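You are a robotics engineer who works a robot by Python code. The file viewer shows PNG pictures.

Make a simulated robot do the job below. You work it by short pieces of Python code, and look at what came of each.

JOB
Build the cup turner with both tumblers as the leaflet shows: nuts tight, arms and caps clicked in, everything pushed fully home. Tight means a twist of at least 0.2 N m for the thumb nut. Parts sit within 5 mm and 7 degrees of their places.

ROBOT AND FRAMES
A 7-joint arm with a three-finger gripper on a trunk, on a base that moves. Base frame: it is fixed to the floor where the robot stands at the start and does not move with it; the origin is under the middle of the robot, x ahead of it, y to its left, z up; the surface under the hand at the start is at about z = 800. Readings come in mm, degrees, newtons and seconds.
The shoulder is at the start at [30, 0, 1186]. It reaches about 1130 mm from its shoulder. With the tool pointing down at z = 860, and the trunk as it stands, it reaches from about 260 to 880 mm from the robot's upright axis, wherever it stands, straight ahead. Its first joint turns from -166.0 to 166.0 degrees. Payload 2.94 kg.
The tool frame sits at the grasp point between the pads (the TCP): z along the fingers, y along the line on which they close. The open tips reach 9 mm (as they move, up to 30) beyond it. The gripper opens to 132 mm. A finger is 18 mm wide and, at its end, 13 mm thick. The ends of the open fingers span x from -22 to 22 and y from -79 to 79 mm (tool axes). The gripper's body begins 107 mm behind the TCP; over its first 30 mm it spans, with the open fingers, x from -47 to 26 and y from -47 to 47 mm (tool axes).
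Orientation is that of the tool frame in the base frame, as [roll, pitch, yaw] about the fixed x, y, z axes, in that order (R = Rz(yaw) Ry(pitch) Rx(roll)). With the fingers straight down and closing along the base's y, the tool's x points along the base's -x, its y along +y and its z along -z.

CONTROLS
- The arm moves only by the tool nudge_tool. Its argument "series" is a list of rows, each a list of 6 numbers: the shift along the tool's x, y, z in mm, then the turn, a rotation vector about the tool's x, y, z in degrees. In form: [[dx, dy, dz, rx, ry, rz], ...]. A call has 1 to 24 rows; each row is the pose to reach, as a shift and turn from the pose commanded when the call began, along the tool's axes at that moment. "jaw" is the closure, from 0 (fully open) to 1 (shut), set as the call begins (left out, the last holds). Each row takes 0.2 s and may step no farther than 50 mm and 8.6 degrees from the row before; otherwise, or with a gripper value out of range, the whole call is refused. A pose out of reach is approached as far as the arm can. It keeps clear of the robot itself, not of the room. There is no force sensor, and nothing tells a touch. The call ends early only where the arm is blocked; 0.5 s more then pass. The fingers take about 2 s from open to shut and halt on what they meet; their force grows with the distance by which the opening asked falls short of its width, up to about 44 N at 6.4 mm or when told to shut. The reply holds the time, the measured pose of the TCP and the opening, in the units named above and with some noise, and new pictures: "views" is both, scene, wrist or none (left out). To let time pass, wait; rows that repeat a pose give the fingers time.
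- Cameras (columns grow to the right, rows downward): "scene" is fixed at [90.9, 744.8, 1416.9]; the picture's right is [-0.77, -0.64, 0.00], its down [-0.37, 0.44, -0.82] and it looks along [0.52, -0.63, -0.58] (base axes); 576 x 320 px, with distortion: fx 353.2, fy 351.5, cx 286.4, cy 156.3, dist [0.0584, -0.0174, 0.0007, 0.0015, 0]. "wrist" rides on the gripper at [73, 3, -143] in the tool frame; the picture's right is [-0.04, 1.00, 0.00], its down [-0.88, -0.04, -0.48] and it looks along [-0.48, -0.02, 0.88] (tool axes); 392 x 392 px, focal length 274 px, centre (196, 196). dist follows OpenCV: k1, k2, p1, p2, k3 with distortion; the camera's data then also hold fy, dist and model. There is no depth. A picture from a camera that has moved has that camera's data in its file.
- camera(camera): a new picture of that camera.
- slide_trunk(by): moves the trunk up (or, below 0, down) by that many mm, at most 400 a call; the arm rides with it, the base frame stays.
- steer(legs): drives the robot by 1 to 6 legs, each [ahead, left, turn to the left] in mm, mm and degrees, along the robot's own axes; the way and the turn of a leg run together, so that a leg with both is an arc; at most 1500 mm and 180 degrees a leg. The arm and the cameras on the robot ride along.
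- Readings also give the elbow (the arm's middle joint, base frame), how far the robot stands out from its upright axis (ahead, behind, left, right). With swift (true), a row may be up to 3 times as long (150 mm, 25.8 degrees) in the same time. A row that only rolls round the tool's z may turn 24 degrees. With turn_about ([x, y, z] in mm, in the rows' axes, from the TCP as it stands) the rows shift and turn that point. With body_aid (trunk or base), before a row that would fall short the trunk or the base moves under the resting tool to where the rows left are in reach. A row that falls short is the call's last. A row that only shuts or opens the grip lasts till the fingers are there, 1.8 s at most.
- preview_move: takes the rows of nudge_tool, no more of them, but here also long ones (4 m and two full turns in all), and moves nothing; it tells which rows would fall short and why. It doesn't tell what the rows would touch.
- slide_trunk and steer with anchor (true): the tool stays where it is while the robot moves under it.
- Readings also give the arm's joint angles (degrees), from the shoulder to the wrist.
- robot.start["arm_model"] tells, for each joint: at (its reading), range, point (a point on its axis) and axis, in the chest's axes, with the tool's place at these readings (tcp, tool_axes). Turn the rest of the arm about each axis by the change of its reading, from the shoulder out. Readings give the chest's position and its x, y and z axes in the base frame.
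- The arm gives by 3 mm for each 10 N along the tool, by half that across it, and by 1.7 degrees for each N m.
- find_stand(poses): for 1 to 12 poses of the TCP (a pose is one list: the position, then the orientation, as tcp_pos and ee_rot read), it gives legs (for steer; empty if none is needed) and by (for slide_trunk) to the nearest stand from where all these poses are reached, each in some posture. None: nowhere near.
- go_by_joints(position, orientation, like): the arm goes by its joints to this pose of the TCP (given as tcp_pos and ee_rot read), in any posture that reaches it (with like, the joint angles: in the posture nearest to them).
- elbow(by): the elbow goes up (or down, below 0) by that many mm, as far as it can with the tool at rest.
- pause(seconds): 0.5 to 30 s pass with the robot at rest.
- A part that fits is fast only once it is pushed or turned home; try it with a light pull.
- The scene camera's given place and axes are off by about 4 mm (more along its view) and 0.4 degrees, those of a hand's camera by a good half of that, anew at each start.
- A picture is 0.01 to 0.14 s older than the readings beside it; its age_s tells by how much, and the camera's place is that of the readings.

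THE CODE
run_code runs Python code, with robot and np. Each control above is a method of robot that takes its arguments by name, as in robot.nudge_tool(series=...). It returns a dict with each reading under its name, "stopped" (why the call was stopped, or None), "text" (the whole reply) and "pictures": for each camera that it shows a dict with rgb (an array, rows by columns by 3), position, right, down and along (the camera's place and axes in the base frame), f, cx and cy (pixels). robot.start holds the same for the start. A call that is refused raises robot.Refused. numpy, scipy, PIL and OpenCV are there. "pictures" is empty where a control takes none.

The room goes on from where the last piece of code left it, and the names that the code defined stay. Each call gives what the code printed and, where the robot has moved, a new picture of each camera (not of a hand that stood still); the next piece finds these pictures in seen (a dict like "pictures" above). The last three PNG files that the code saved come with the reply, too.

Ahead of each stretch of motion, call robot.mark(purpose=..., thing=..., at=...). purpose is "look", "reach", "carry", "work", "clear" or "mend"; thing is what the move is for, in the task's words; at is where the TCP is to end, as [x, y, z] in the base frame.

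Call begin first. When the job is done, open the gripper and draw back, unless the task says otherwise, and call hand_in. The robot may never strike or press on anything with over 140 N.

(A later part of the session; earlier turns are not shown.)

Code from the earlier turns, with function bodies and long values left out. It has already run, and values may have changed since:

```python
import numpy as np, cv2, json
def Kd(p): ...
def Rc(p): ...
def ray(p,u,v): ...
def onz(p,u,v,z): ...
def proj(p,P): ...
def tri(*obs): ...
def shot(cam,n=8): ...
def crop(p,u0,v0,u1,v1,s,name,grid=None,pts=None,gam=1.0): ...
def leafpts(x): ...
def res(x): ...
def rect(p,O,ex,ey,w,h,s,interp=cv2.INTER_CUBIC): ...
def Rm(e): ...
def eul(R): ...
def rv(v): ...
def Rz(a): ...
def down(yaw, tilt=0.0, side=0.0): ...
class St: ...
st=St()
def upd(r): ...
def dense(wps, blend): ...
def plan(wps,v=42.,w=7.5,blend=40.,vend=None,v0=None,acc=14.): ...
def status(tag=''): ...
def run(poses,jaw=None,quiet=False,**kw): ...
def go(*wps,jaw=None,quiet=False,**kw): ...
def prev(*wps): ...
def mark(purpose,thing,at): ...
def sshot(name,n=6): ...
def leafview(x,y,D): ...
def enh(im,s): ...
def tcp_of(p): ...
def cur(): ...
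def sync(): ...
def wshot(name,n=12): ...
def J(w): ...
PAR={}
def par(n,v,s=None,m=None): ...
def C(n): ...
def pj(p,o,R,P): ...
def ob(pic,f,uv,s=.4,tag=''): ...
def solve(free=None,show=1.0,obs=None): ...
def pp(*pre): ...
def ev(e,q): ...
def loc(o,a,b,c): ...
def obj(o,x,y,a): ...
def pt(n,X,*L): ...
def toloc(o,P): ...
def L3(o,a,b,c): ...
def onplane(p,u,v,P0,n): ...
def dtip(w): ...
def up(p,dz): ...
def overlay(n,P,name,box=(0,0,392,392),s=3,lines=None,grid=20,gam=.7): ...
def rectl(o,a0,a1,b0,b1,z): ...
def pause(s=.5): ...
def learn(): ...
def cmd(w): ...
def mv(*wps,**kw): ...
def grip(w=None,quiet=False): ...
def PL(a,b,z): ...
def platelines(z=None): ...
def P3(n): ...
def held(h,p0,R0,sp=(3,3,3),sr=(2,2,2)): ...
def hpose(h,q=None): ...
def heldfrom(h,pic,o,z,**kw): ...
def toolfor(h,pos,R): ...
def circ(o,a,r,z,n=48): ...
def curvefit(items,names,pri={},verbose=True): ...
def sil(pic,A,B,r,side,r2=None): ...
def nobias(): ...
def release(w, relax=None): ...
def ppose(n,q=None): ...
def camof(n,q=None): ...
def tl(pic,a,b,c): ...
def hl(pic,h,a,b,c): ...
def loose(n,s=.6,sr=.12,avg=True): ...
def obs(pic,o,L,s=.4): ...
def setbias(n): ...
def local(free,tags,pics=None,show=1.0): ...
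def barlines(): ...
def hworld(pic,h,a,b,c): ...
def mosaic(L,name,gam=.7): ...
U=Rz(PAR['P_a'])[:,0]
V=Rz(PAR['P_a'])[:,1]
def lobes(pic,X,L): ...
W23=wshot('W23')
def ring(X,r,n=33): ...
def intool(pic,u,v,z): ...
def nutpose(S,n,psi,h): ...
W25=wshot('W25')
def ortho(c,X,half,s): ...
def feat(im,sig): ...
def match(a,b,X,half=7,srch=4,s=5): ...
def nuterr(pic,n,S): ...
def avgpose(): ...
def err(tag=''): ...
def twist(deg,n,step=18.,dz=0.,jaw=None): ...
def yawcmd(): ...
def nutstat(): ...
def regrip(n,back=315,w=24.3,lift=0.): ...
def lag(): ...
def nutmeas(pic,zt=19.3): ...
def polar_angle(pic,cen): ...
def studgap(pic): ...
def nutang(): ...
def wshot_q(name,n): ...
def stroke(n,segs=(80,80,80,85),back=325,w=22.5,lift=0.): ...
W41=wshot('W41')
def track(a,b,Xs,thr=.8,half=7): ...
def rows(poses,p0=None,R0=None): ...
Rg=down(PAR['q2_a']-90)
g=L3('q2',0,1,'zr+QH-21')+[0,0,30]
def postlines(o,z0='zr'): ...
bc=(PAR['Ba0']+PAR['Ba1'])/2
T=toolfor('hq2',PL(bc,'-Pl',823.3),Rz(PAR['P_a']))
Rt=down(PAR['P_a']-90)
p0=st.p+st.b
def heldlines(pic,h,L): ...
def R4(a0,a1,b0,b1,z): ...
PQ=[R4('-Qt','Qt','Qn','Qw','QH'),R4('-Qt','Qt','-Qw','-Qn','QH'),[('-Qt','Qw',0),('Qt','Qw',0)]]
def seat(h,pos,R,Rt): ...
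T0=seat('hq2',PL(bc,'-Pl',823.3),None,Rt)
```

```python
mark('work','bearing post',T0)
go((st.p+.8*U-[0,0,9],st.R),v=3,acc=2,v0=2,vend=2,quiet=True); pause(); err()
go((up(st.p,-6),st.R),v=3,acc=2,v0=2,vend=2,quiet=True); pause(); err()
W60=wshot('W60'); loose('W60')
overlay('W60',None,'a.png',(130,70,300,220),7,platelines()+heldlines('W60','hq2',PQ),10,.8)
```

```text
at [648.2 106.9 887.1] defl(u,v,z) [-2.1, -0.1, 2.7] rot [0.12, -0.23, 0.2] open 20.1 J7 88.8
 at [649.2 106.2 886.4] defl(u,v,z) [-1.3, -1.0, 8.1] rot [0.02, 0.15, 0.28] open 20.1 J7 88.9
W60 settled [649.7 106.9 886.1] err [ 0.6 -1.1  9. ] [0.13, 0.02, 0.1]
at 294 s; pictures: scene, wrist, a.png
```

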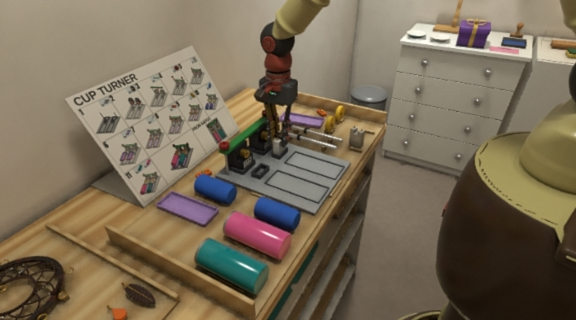

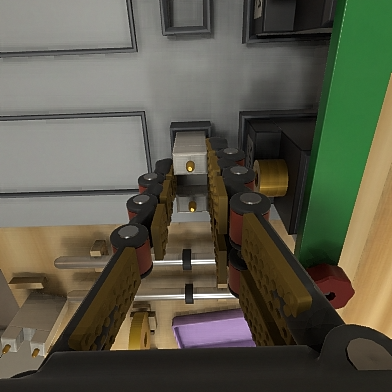

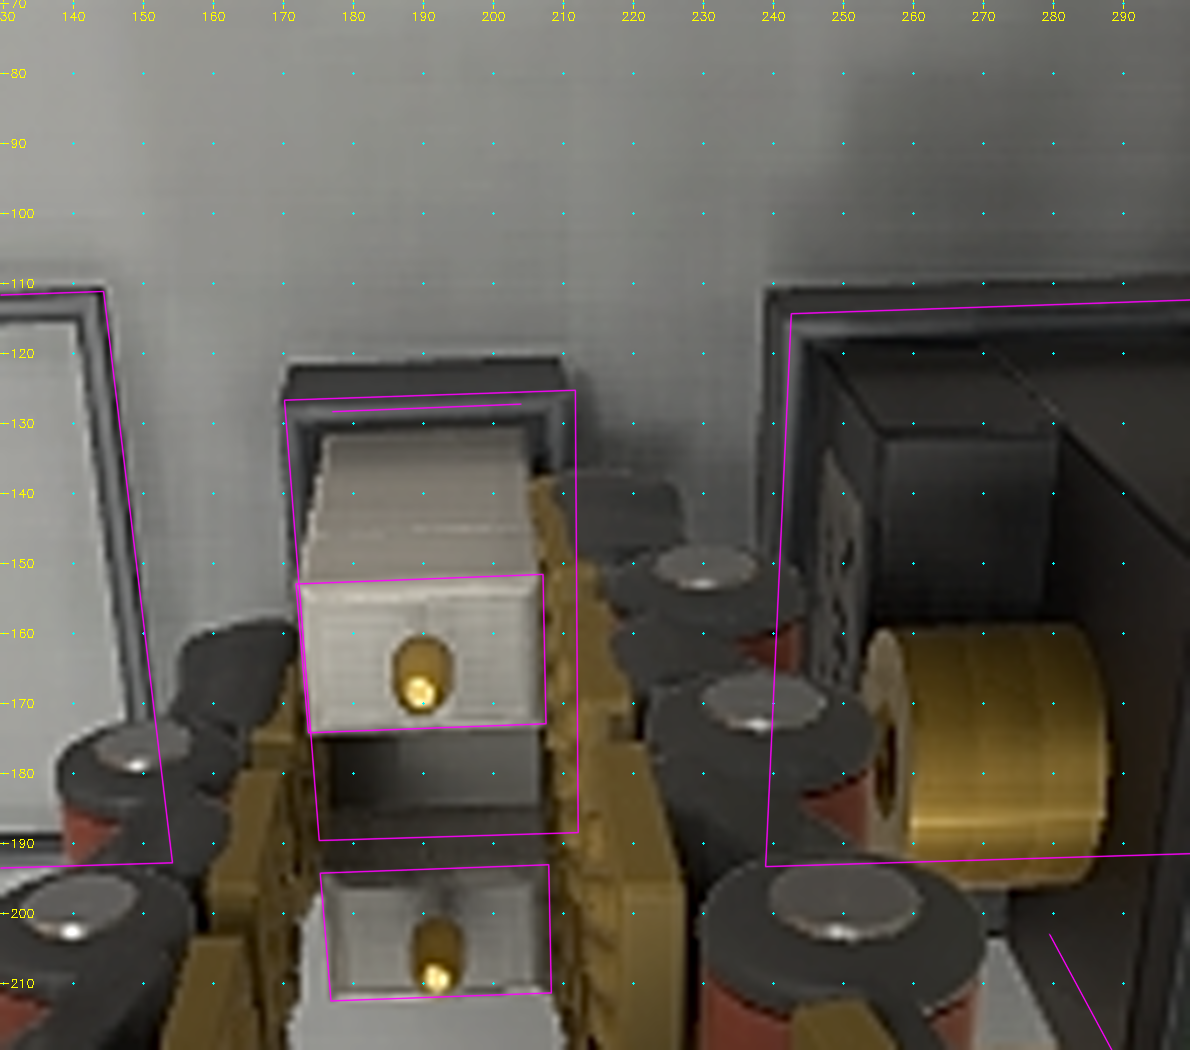

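```python
go((up(st.p,11),st.R),v=5,acc=3,v0=3,vend=2,quiet=True); pause(); err()
```

```text
at [648.5 106.8 890.5] defl(u,v,z) [-1.9, -0.3, 1.2] rot [0.18, -0.13, 0.28] open 20.1 J7 88.8
at 295 s; pictures: scene, wrist
```

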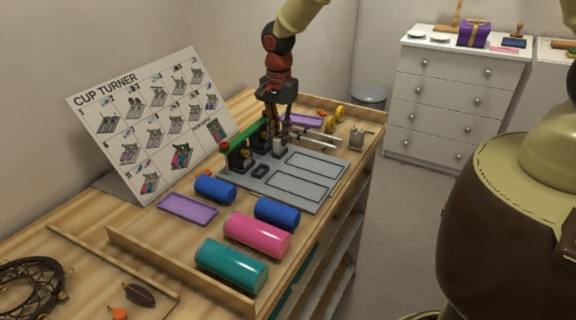

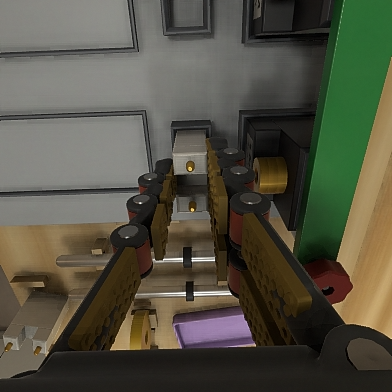

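```python
go((up(st.p,-6),st.R),v=3,acc=3,v0=2,vend=2,quiet=True); err()
mark('clear','bearing post',up(st.p,50))
run([(up(st.p,1.5),st.R)],jaw=J(33),quiet=True)
Rg=down(PAR['q1_a']+90); g=L3('q1',0,0,'zr+QH-21')+[0,0,30]
mark('reach','bearing post',g)
p0=st.p+st.b; nobias()
mv((up(p0,62),down(-77)),(up(g,80)+[10,15,0],down(-12)),(up(g,42),Rg),v=32,w=8,acc=8,v0=5,vend=3,blend=[22,30]); pause()
W61=wshot('W61'); loose('W61')
overlay('W61',[L3('q1',0,s,'zr+QP') for s in ('Qp','-Qp')],'a.png',(130,100,260,230),7,postlines('q1'),10,.9)
```

```text
at [649.  106.4 887.8] defl(u,v,z) [-1.5, -0.8, 4.5] rot [0.05, 0.03, 0.3] open 20.1 J7 88.9
 t 301.1 tcp [514.9 -98.7 915.8] err [ 0.6 -2.2  1.2] rot err [0.02, 0.2, 0.03] open 32.9 J [11.6, 12.5, 36.0, 100.9, 0.0, 30.5, -7.1] 
W61 settled [515.1 -98.9 916.3] err [ 0.7 -2.4  1.7] [0.15, -0.02, -0.07]
at 302 s; pictures: scene, wrist, a.png
```

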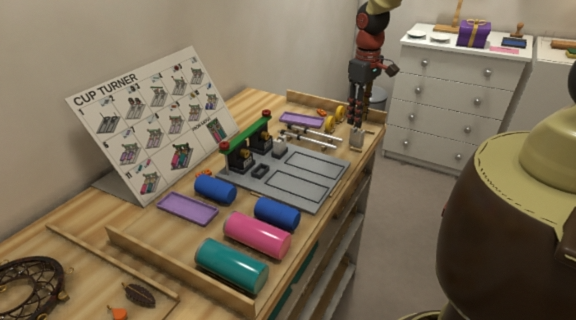

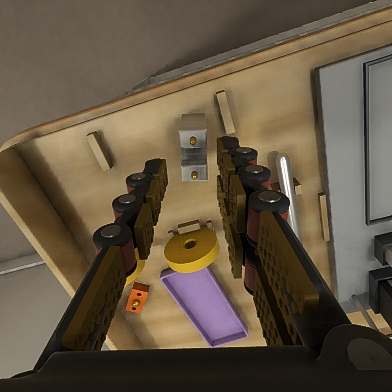

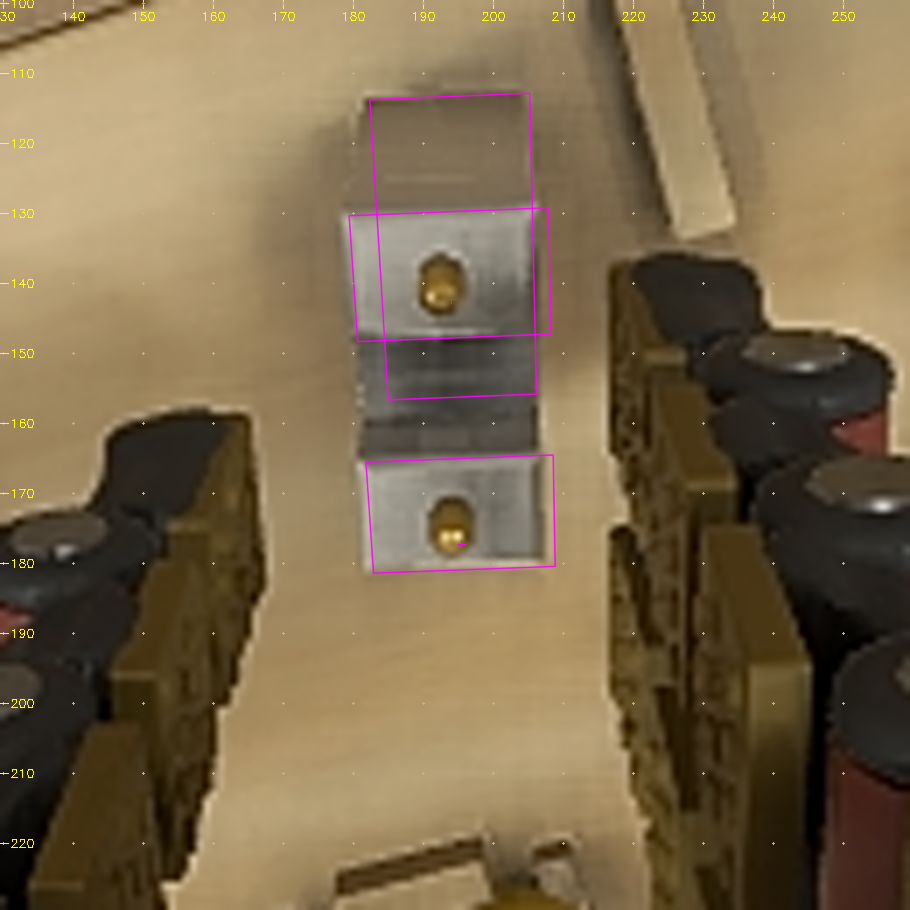

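```python
obs('W61','q1',[(0,'-Qp','zr+QP',192.4,141.8),(0,'Qp','zr+QP',194,176.8),('Qt','-Qw','zr+QH',178.3,130),('Qt','Qw','zr+QH',181.5,181.3),('-Qt','Qw','zr+QH',207.6,180.3)])
local(['W61.'],['q1'],['W61']); setbias('W61')
mv((up(g,20),Rg),(g,Rg),v=8,acc=3,v0=4,vend=2,blend=4,quiet=True)
grip(None,True); err(); W62=wshot('W62'); loose('W62'); assert 18<st.last['opening']<22
obj('q1f',PAR['q1_x'],PAR['q1_y'],PAR['q1_a']+180); heldfrom('hq1','W62','q1f','zr',sp=(2,2,.8),sr=(1,1,1))
T0=seat('hq1',PL(bc,'Pl',823.0),None,Rt)
mark('carry','bearing post',T0)
p0=st.p+st.b; nobias()
mv((up(p0,65),down(-12)),(PL(-135,-10,945),down(-58)),(up(T0,52)-10*U,Rt),(up(T0,28),Rt),v=32,w=8,acc=7,v0=4,vend=2,blend=[30,40,18]); pause()
W63=wshot('W63'); loose('W63')
overlay('W63',None,'a.png',(130,90,270,220),9,platelines()+heldlines('W63','hq1',PQ),10,.8)
```

```text
rms 0.48267424528560643
bias [ 0.9 -1.5  1.6] [0.1, 0.04, -0.01]
 at [513.6 -96.3 871.8] defl(u,v,z) [-0.7, 0.3, -0.8] rot [-0.02, 0.17, 0.01] open 19.8 J7 -6.9
W62 settled [513.7 -96.1 871.1] err [ 0.4 -1.2  0.1] [0.05, 0.19, -0.01]
 t 309.1 tcp [630.5 206.8 913.7] err [-0.3 -2.3  0.5] rot err [-0.18, -0.13, -0.17] open 19.8 J [-19.1, 29.1, 28.8, 79.9, -0.3, 41.7, 99.1] 
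W63 settled [631.9 209.6 914.8] err [1.1 0.5 1.6] [-0.18, -0.23, -0.15]
at 310 s; pictures: scene, wrist, a.png
```

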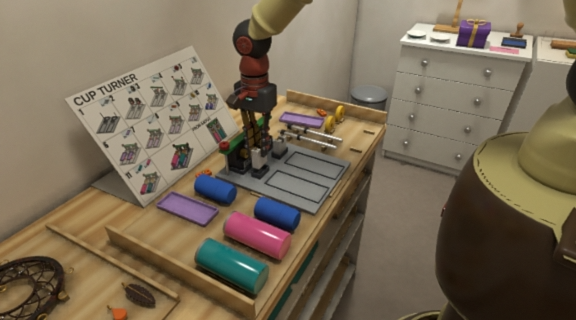

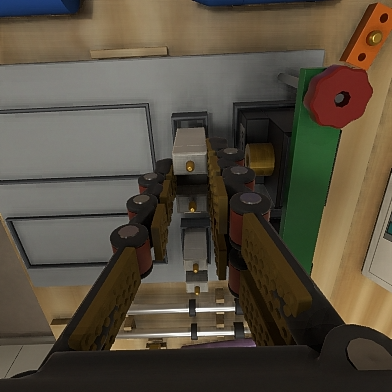

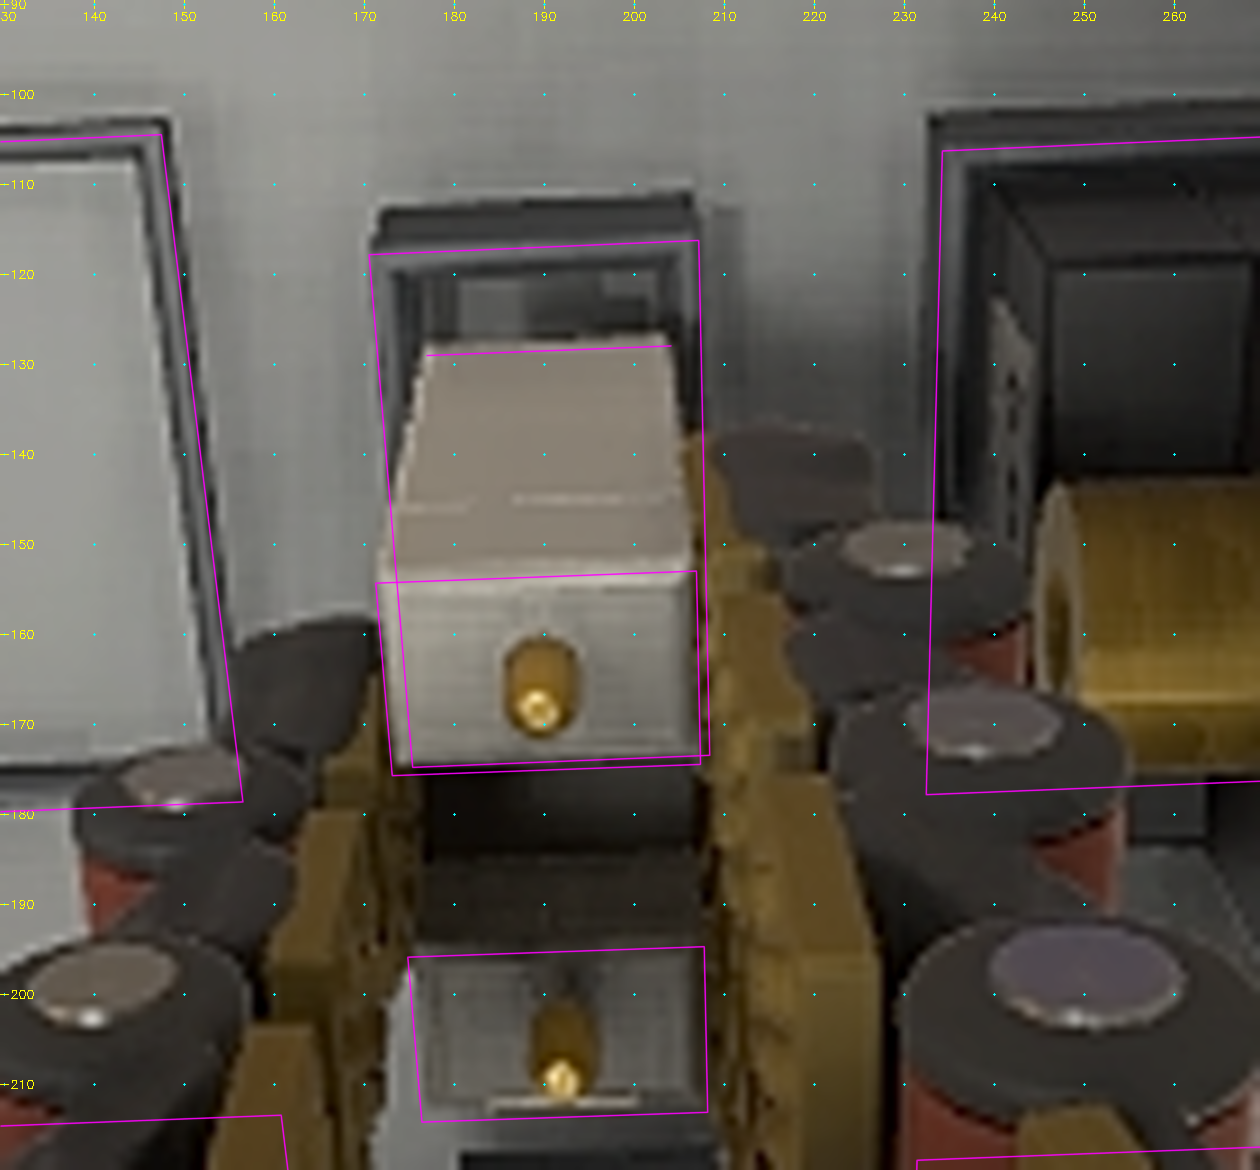

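```python
obs('W63','P',[('Ba0','Pl+Bw','zp+Bh',171,116.8),('Ba1','Pl+Bw','zp+Bh',207.6,115.2),('Ba0','Pl+Bw','zp',172,112.5),('Ba1','Pl+Bw','zp',206.6,110.8),('Ta1','Pl+Tw','zp+Th',148,103.6),('Sa0','Pl+Sw','zp',232.4,102.3)])
obs('W63','hq1',[('-Qt','Qw',0,176.8,127.9),('Qt','Qw',0,203.5,126.7),('-Qt','Qw','QH',171.8,152.5),('Qt','Qw','QH',206.5,151.2),(0,'Qp','QP',189.3,168.5),(0,'-Qp','QP',191.8,209.8)])
local(['W63.','hq1'],['P ','hq1'],['W63']); setbias('W63')
T0=seat('hq1',PL(bc,'Pl',822.8),None,Rt); print(T0,ppose('W63')[0])
mv((up(T0,19)+.5*U,Rt),(up(T0,5)+.8*U,Rt),v=4,acc=2,v0=3,vend=3,blend=2,quiet=True); p,R=err()
assert p[2]-T0[2]<9
mark('work','bearing post',T0)
go((up(st.p,-10),st.R),v=3,acc=2,v0=3,vend=2,quiet=True); pause(); err()
W64=wshot('W64'); loose('W64')
crop(W41,0,35,120,200,8,'a.png',10)
crop(W25,295,0,392,160,8,'b.png',10)
crop(W23,140,140,345,280,7,'c.png',10)
```

```text
rms 0.5025107841467903
bias [ 0.8 -0.9  2.2] [-0.26, -0.18, -0.16]
[631.  208.4 885.3] [631.6 208.3 915.4]
 at [631.3 209.  889.7] defl(u,v,z) [-0.5, 0.5, -0.6] rot [0.1, 0.28, -0.27] open 19.8 J7 98.6
 at [630.6 208.3 886.4] defl(u,v,z) [-1.3, -0.1, 6.1] rot [0.2, 0.22, -0.2] open 19.8 J7 98.5
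W64 settled [630.8 208.7 885.4] err [-0.2 -0.8  7.2] [-0.12, -0.0, -0.39]
at 313 s; pictures: scene, wrist, a.png, b.png, c.png
```

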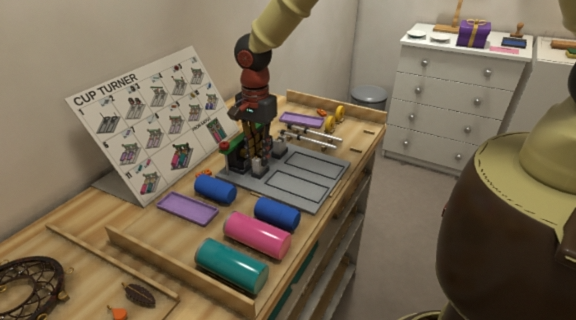

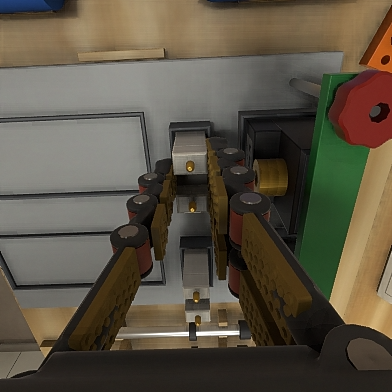

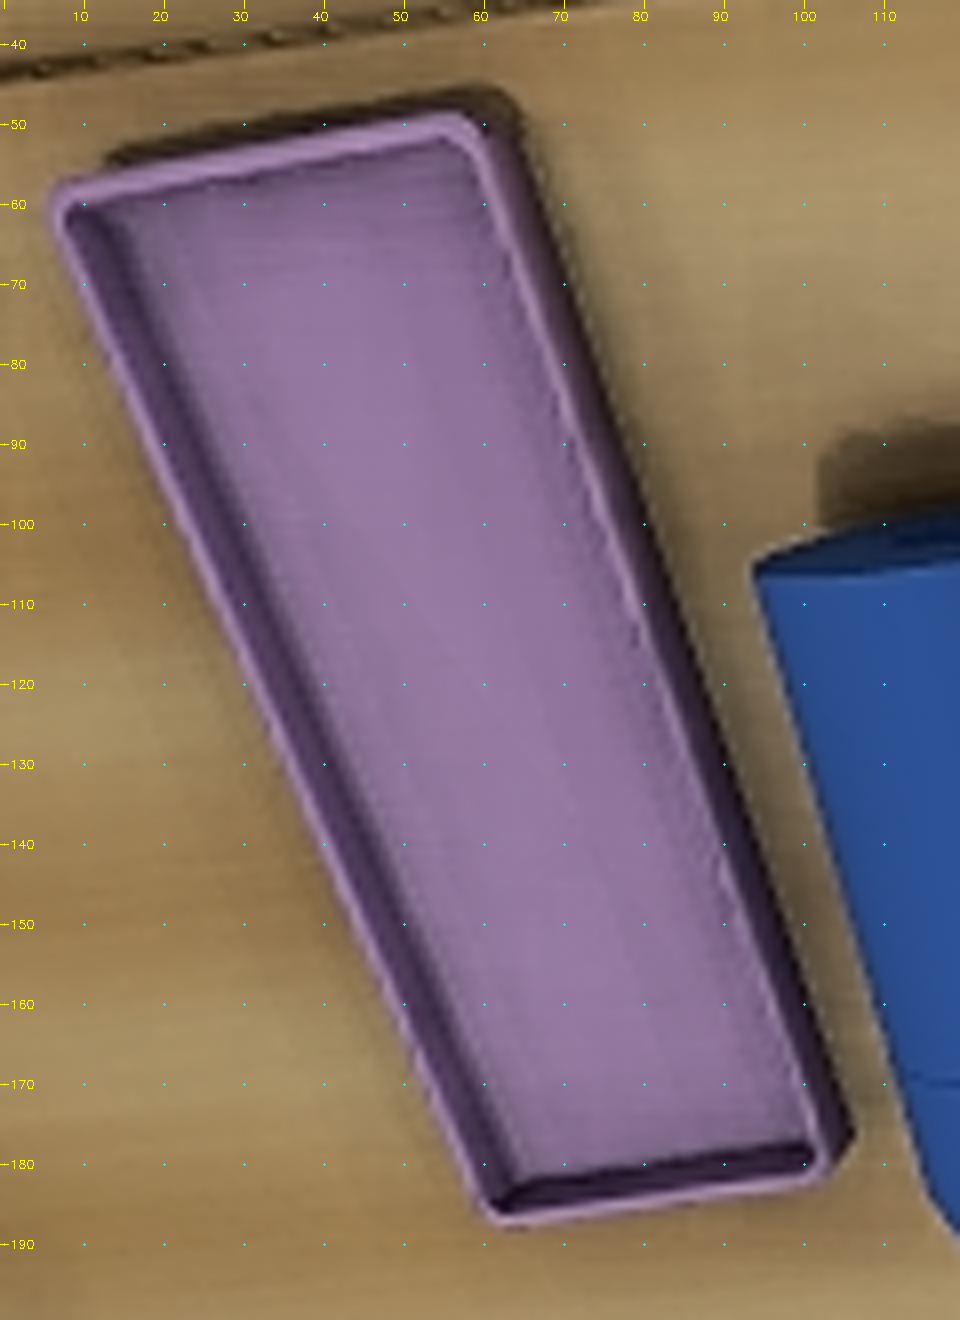

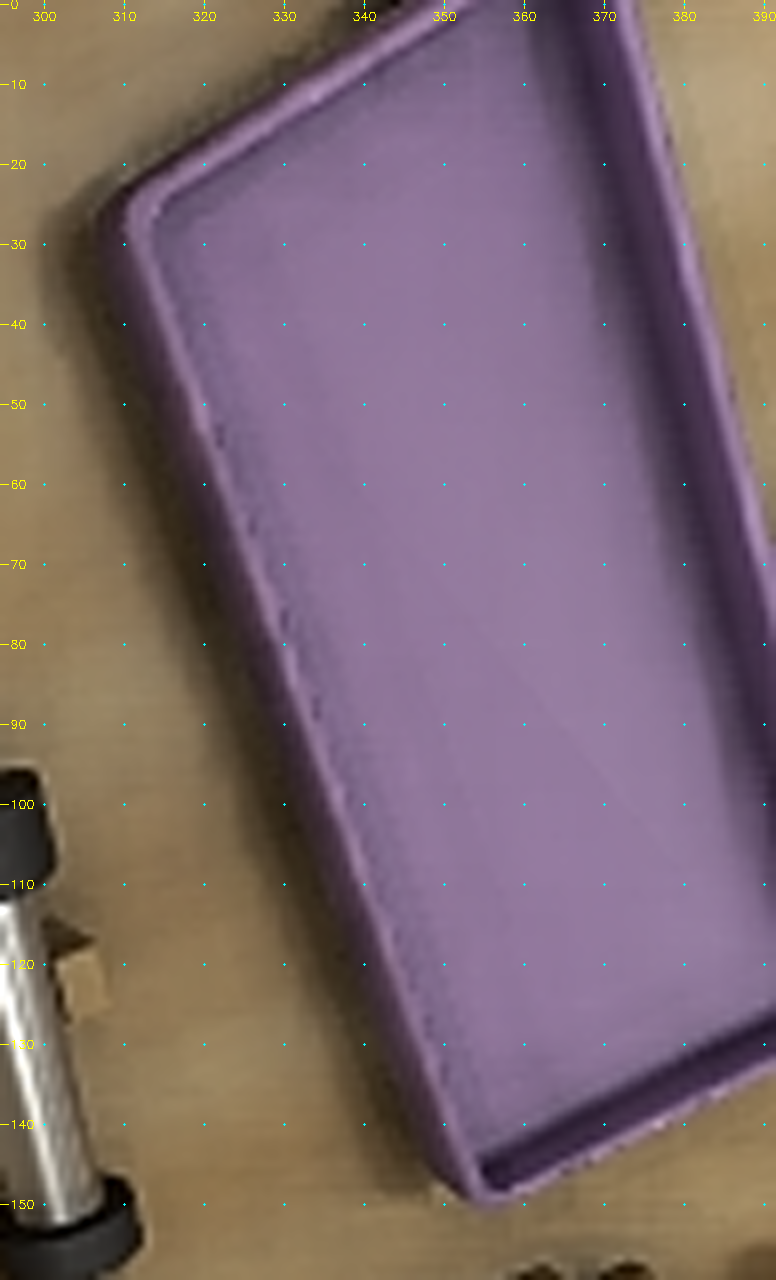

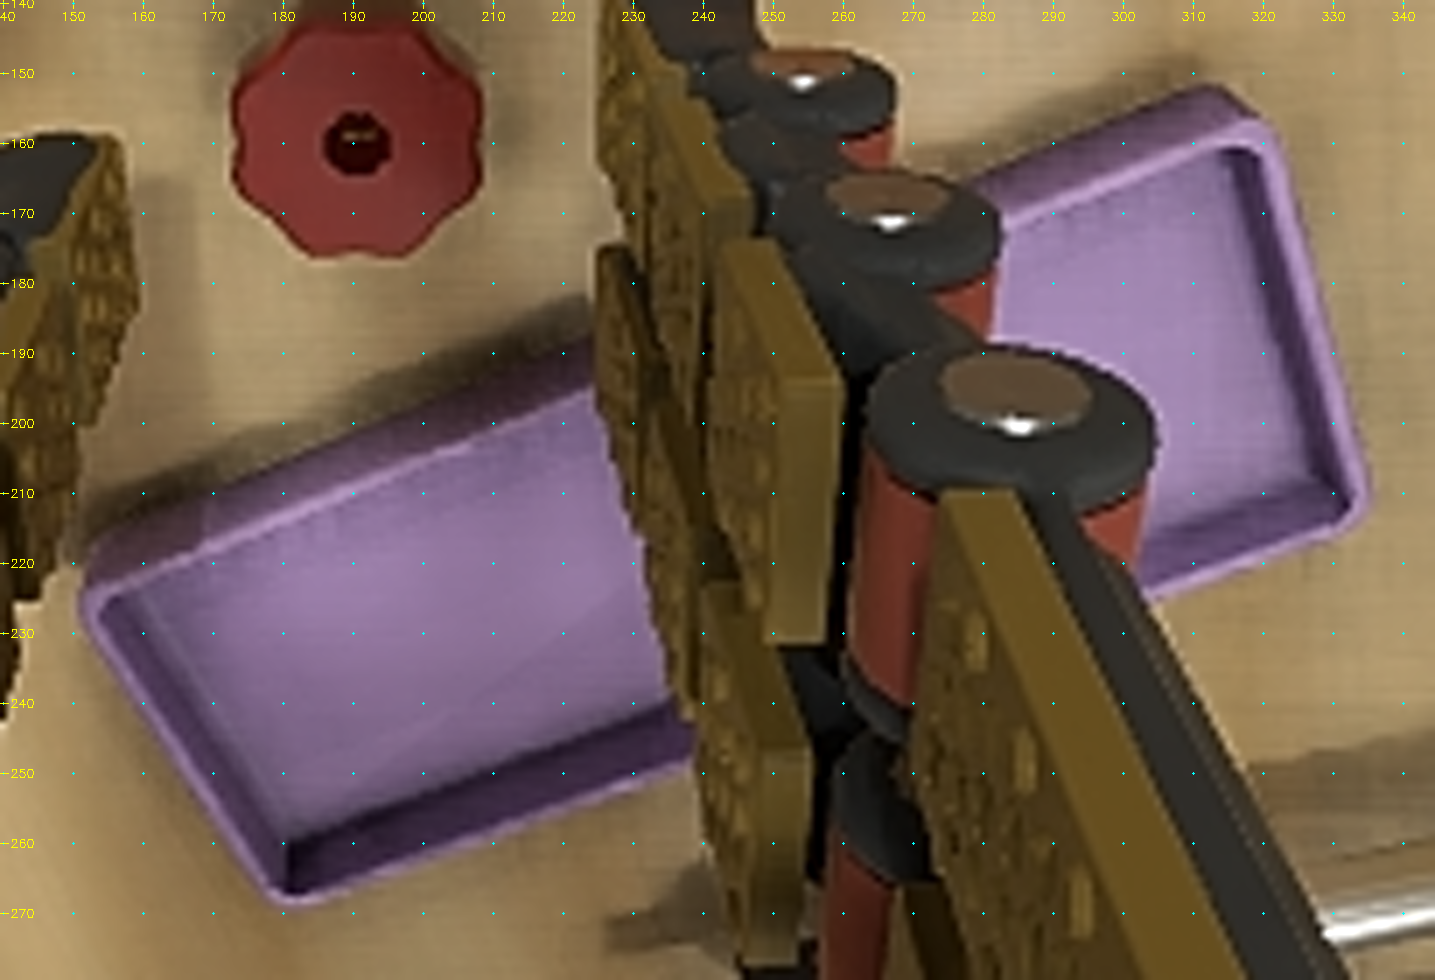

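```python
obj('tL',690,410,17); obj('tR',720,-105,18); par('YL',75); par('YW',30); par('YH',12); par('zl',809.5,.7)
obs('W41','tL',[('YL','YW','zl+YH',4.7,57.8),('YL','-YW','zl+YH',59.3,47.6),('-YL','YW','zl+YH',60.3,188.3),('-YL','-YW','zl+YH',104.3,182.3),('-YL','-YW','zl',107,177.8)],.6)
obs('W4','tL',[('-YL','-YW','zl+YH',74.7,61.7),('-YL','YW','zl+YH',135,68),('YL','-YW','zl+YH',86,193.7)],.7)
obs('W23','tR',[('YL','-YW','zr+YH',149.8,224.6),('YL','YW','zr+YH',179.5,270.2),('-YL','-YW','zr+YH',321.3,154.7),('-YL','YW','zr+YH',336.2,215),('-YL','-YW','zr',314.3,150.3)],.6)
obs('W25','tR',[('YL','YW','zr+YH',308.7,24.5),('-YL','YW','zr+YH',353.5,151.7)],.6)
obs('W0','tR',[('-YL','-YW','zr+YH',148,221),('-YL','YW','zr+YH',179.5,212.5),('YL','YW','zr+YH',209.5,273.5),('YL','-YW','zr+YH',181.5,281.5)],.7)
local(['tL','tR','Y','zl'],['tL','tR'],show=1.5); pp('tL','tR','Y','zl')
print('foam edge',[toloc('tL',onz(C('W4'),u,v,836)) for u,v in [(54,90),(58.5,150)]], 'cradle',[toloc('tL',onz(C('W4'),u,v,815)) for u,v in [(61,82),(64,138)]])
print('rod',[toloc('tR',onz(C('W25'),u,v,832)) for u,v in [(301.5,103),(312,153)]],'blocks',toloc('tR',onz(C('W25'),308,125,826)),'cap',toloc('tR',onz(C('W23'),289,135,820)))
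print('discs',toloc('tR',[615.6,-112.6,0]),toloc('tR',[627.4,-190,0]))
```

```text
res W0 tR -YL YW zr+YH [179.5 212.5] [-0.9 -1.5]
rms 0.8311957945388233
tL_x=678.88±0.28; tL_y=415.03±0.30; tL_a=12.19±0.20; tR_x=733.73±0.21; tR_y=-106.15±0.24; tR_a=19.04±0.16; YL=73.52±0.18; YW=28.64±0.18; YH=11.64±0.38; zl=809.11±0.51
foam edge [array([-46.6, -45. , 836. ]), array([ 14.8, -47.7, 836. ])] cradle [array([-51.4, -46.7, 815. ]), array([  8.1, -49.8, 815. ])]
rod [array([ 13.3,  62.7, 832. ]), array([-44.2,  72.3, 832. ])] blocks [-14.4  63.7 826. ] cap [-56.2 -53.7 820. ]
discs [-113.8   32.4    0. ] [-127.9  -44.6    0. ]
at 313 s; pictures: none, as the robot has not moved
```

```python
mark('clear','bearing post',up(st.p,50))
go((up(st.p,6),st.R),v=6,v0=6,vend=6,quiet=True); grip(33,True)
Rg=down(PAR['tL_a']); g=L3('tL',43,0,'zl+4.5')+[0,0,dtip(57.3)]
mark('reach','drip tray',g)
p0=st.p+st.b; nobias()
mv((up(p0,62),down(-76)),v=20,acc=8,v0=5,vend=20,quiet=True) if False else None
P=plan([(up(p0,75),down(-74)),(np.array([655,330,970.]),down(-25)),(up(g,85),down(8)),(up(g,32),Rg)],v=34,w=8.2,acc=8,v0=5,vend=3,blend=[25,50,30])
run(P[:4],quiet=True) if False else None
run(P,jaw=J(68)); pause()
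W65=wshot('W65'); loose('W65')
def traylines(o,z): return [rectl(o,'-YL','YL','-YW','YW',z+'+YH')]
overlay('W65',None,'a.png',(60,0,320,260),5,traylines('tL','zl'),10,.8)
```

```text
t 318.4 tcp [720.5 422.3 875.4] err [-0.4 -1.8  1.7] rot err [-0.27, -0.16, -0.29] open 68.0 J [-31.5, 60.2, 14.0, 45.2, -0.3, 60.1, 19.7] 
W65 settled [720.9 422.7 875. ] err [-0.1 -1.4  1.3] [-0.14, -0.33, -0.31]
at 319 s; pictures: scene, wrist, a.png
```

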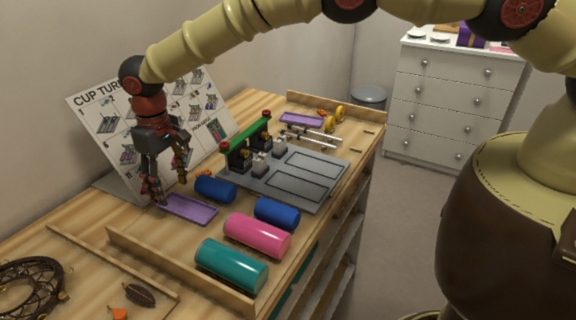

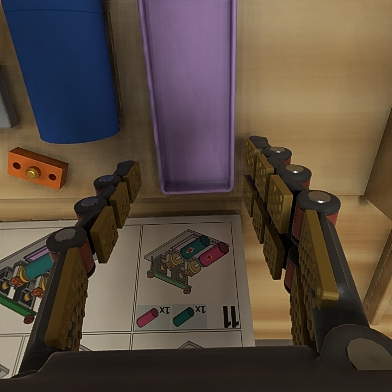

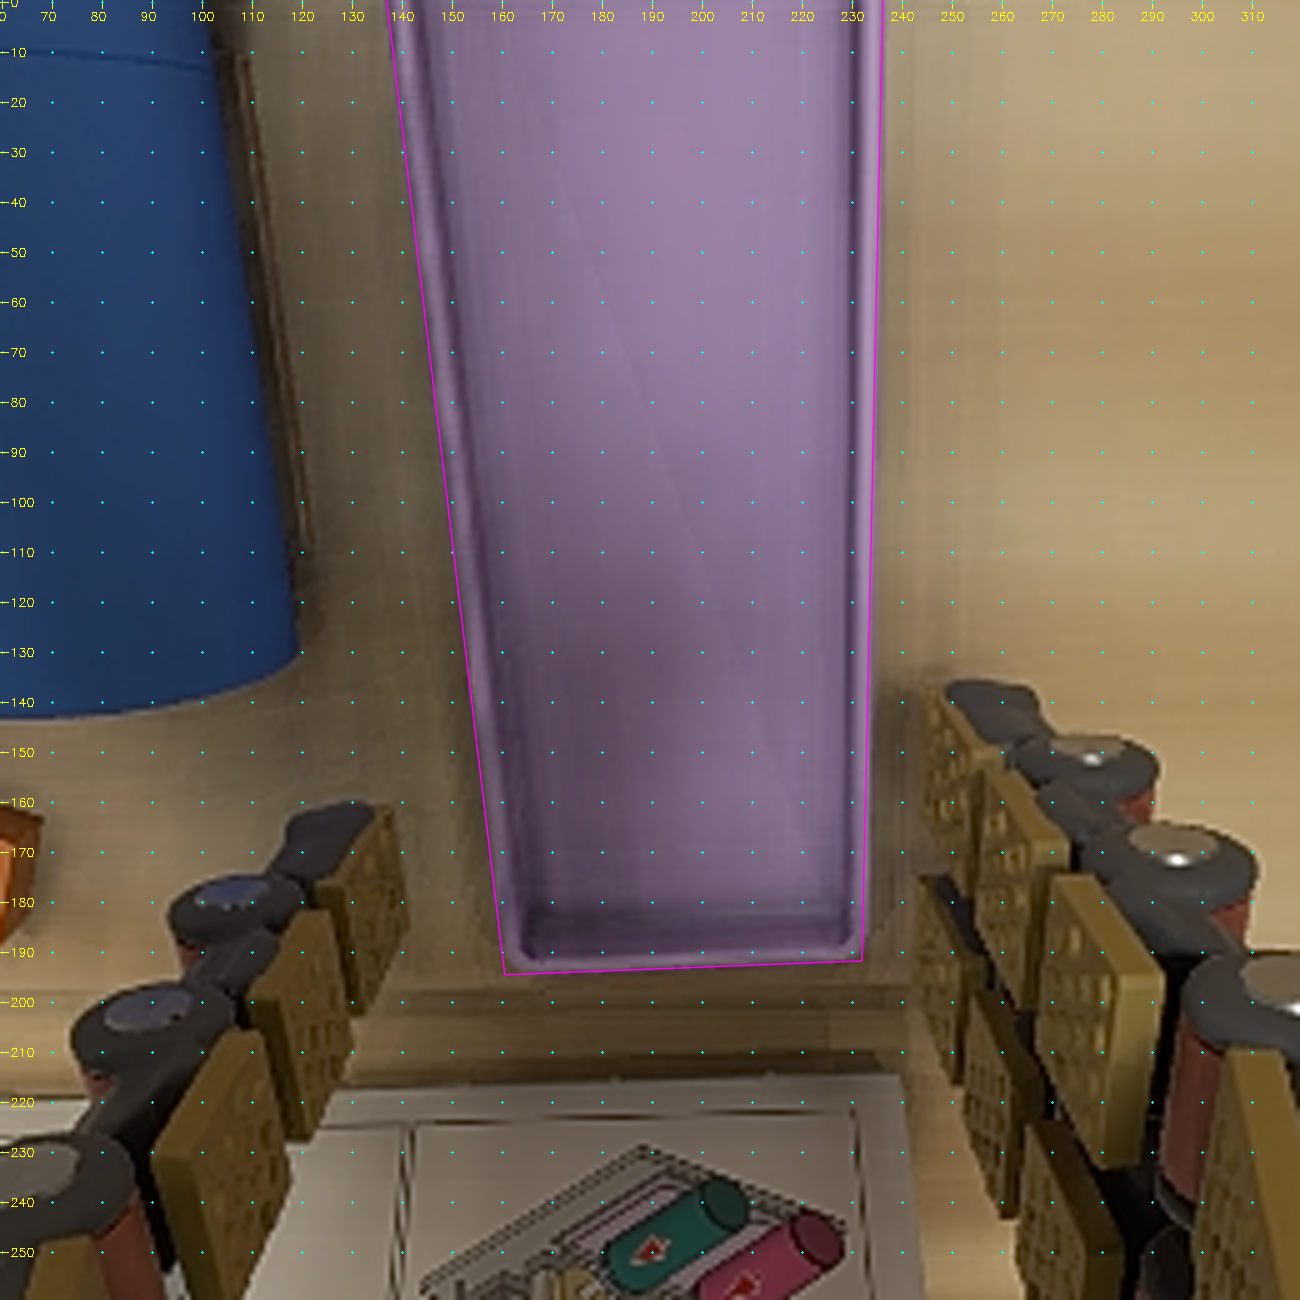

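```python
setbias('W65'); g=g+Rg[:,1]*.5
mv((up(g,16),Rg),(g,Rg),v=5,acc=2,v0=3,vend=2,blend=4,quiet=True)
grip(53,True); err(); W66=wshot('W66'); loose('W66')
overlay('W66',None,'a.png',(60,0,320,260),4,traylines('tL','zl'),10,.8)
```

```text
bias [-0.2 -1.7  1.4] [-0.15, -0.28, -0.3]
 at [722.  424.5 842. ] defl(u,v,z) [1.2, -0.4, 0.2] rot [0.12, 0.18, 0.22] open 57.8 J7 18.9
W66 settled [722.8 424.4 841.4] err [ 1.7 -1.8  1.1] [-0.09, -0.06, -0.08]
at 322 s; pictures: scene, wrist, a.png
```

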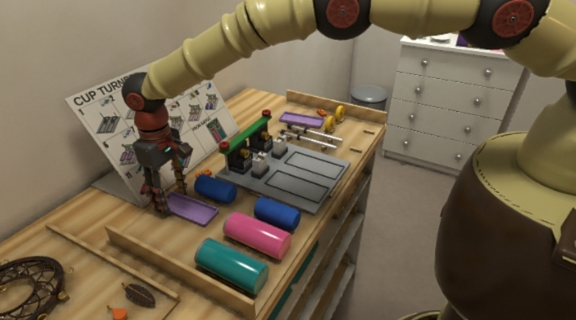

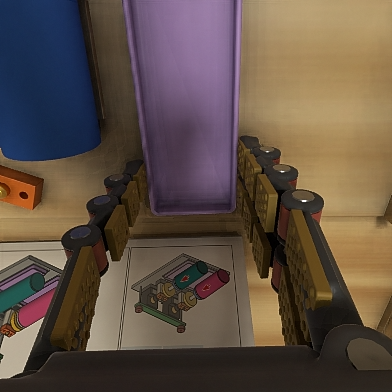

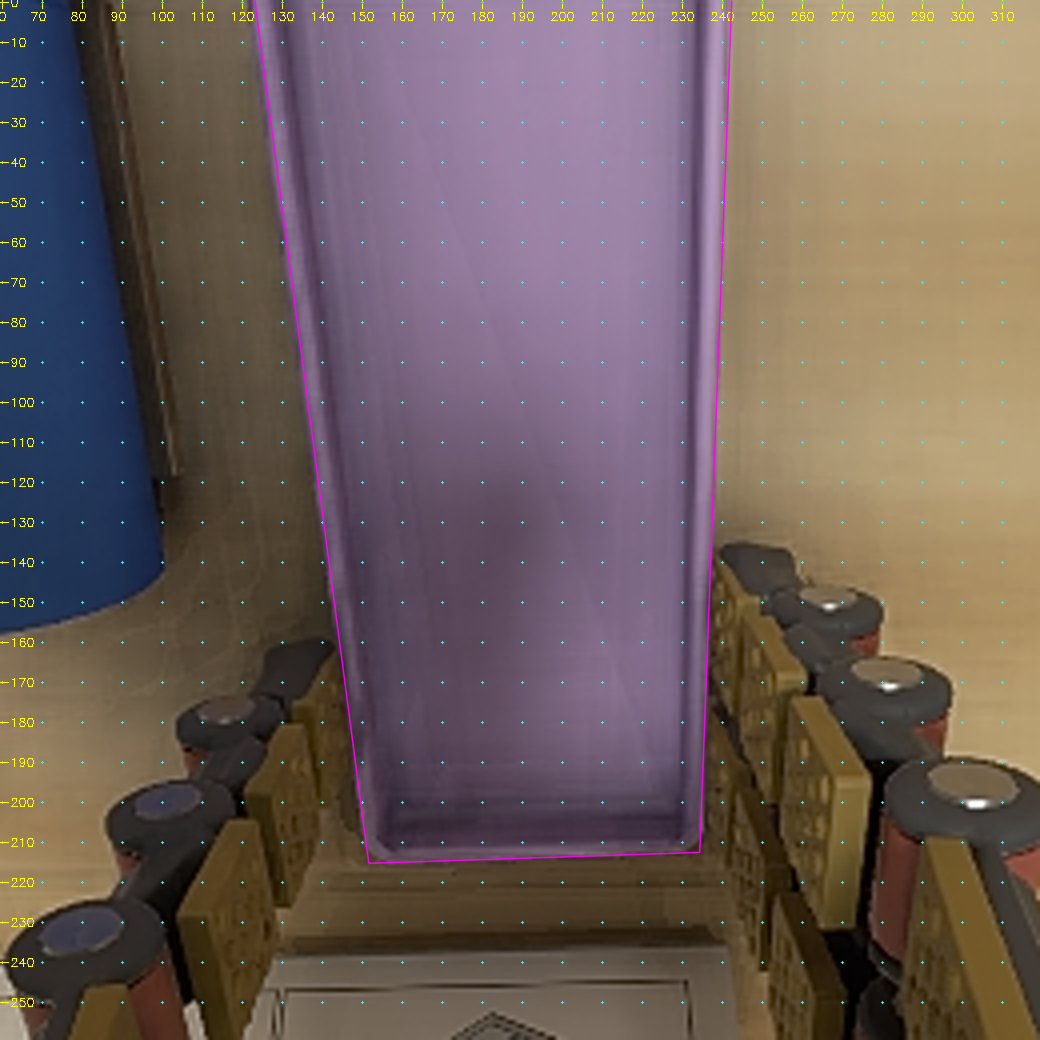

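```python
heldfrom('htL','W66','tL','zl',sp=(1,1,.7),sr=(1,1,.5))
tc=(PAR['Ta0']+PAR['Ta1'])/2
Rt=down(PAR['P_a']); T0=seat('htL',PL(tc,'Pl',822.8),None,Rt); print(T0)
mark('carry','drip tray',T0)
p0=st.p+st.b
mv((up(p0,88),Rg),(PL(-135,200,930),Rt),(up(T0,62)-6*U,Rt),(up(T0,16),Rt),v=30,acc=6,v0=3,vend=2,blend=[30,50,28]); pause()
W67=wshot('W67'); loose('W67')
PT=[R4('-YL','YL','-YW','YW','YH')]
overlay('W67',None,'a.png',(90,0,392,270),5,platelines()+heldlines('W67','htL',PT),10,.8)
```

```text
[565.5 196.2 855.3]
 t 326.3 tcp [565.3 194.2 870.2] err [-0.4 -3.7  0.3] rot err [-0.02, 0.15, 0.13] open 57.8 J [-19.7, 24.4, 35.1, 87.6, 0.6, 32.7, 8.4] 
W67 settled [566.7 195.8 869.8] err [ 1.  -2.1 -0.1] [0.05, 0.0, 0.16]
at 327 s; pictures: scene, wrist, a.png
```

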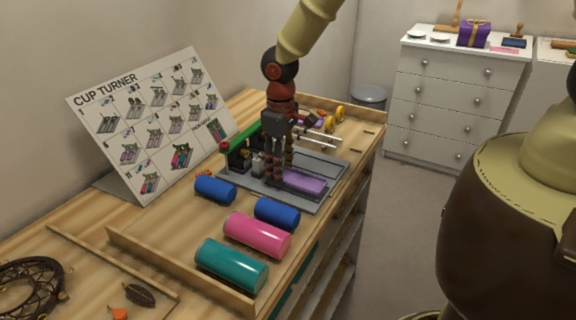

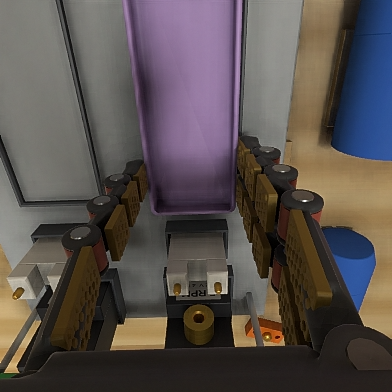

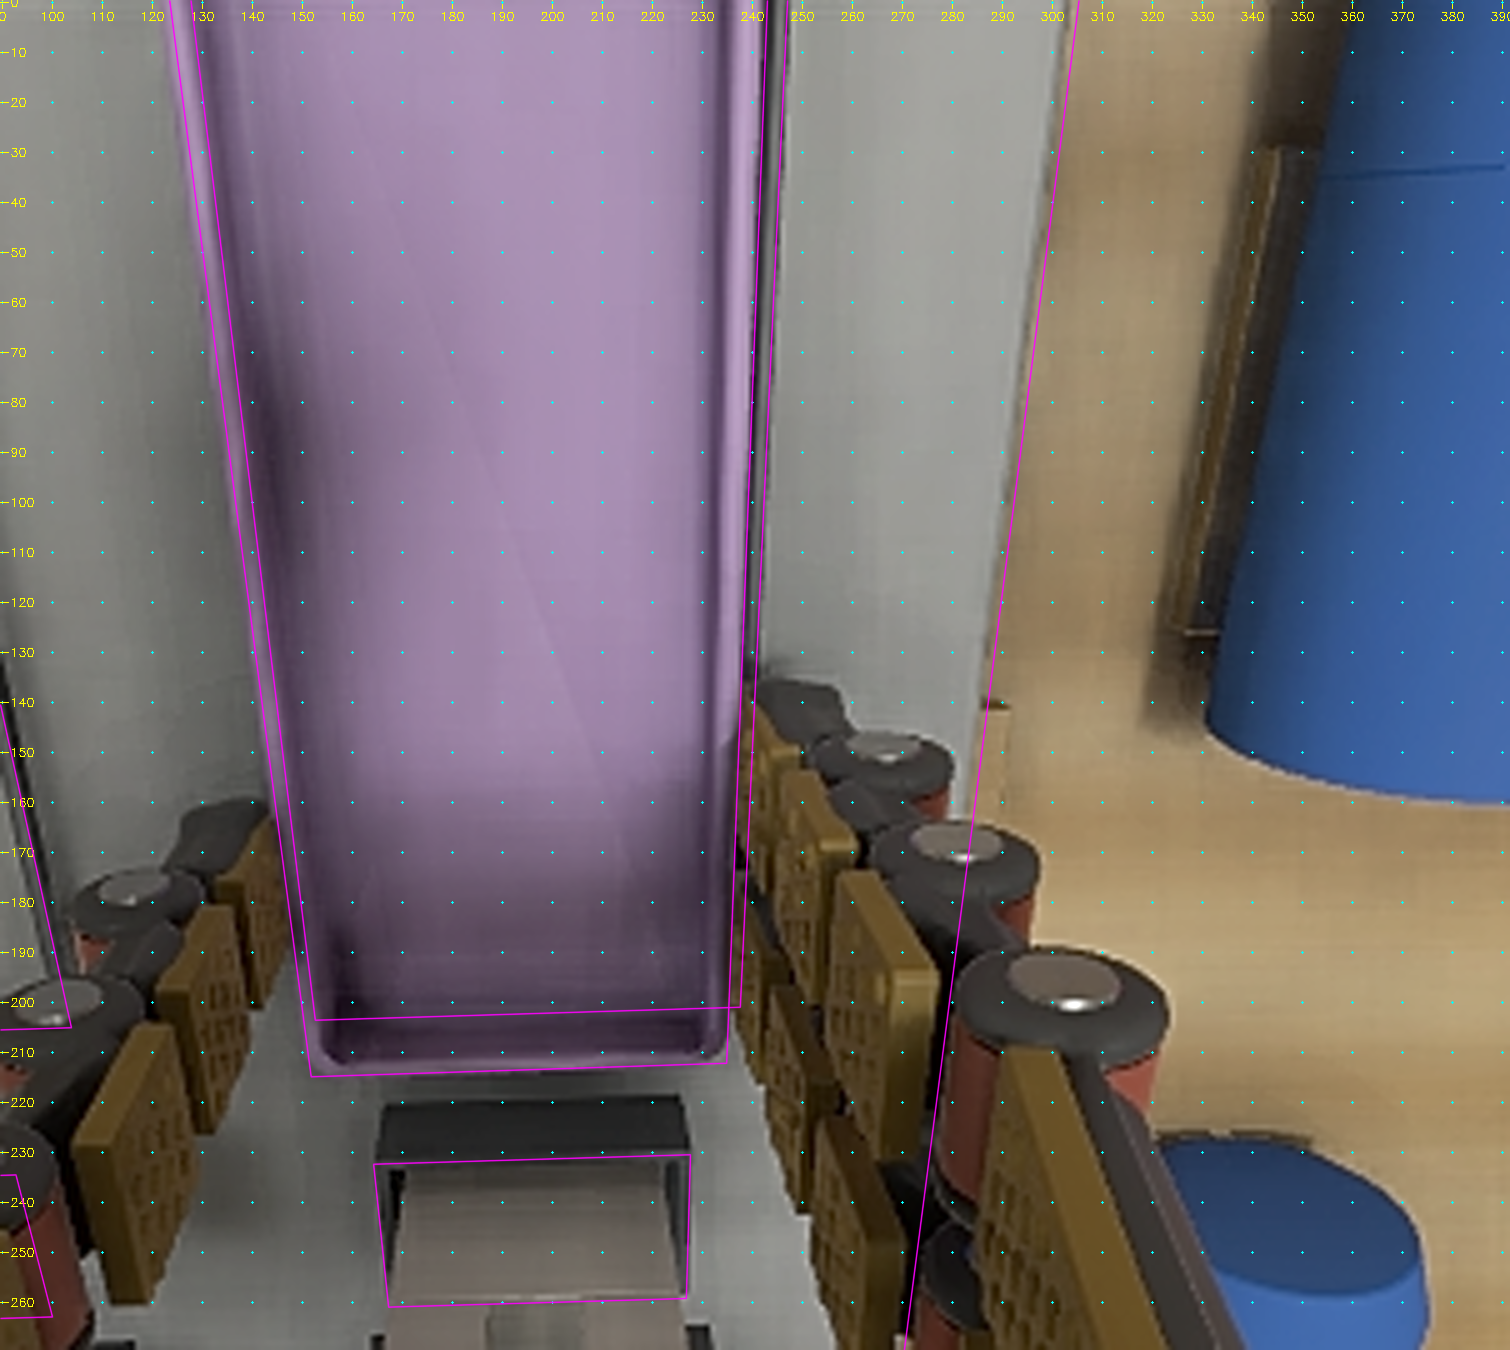

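```python
obs('W67','P',[('Ba0','Pl-Bw','zp+Bh',164.5,232.2),('Ba0','Pl+Bw','zp+Bh',227.7,230.3),('Ba0','Pl-Bw','zp',166.3,220.3),('Ba0','Pl+Bw','zp',225.7,218.5)])
obs('W67','htL',[('YL','-YW','YH',151.6,214.6),('YL','YW','YH',235,212)])
local(['W67.','htL'],['P ','htL'],['W67']); setbias('W67')
T0=seat('htL',PL(tc,'Pl',822.8),None,Rt); print(T0,ppose('W67')[0],eul(toolfor('htL',T0,Rz(PAR['P_a']))[1]))
mv((up(T0,8),Rt),(up(T0,-1.5),Rt),v=3,acc=2,v0=3,vend=2,blend=2,quiet=True); pause(); err()
W68=wshot('W68'); loose('W68'); S68=sshot('S68')
overlay('W68',None,'a.png',(90,0,300,270),4,platelines(),10,.8)
crop(S68,250,150,345,215,10,'b.png',10,gam=.7)
```

```text
rms 0.6411116471186723
bias [ 0.5 -3.   0.4] [0.01, 0.04, 0.14]
[565.7 196.2 855.2] [566.2 194.9 870.3] [ 180.    -0.4 -169.4]
 at [565.2 197.2 855.9] defl(u,v,z) [-0.3, 1.1, 2.1] rot [0.08, 0.1, -0.02] open 57.8 J7 9.6
W68 settled [565.4 197.2 855.9] err [ 0.2 -2.   2.6] [-0.0, 0.1, 0.16]
at 329 s; pictures: scene, wrist, a.png, b.png
```

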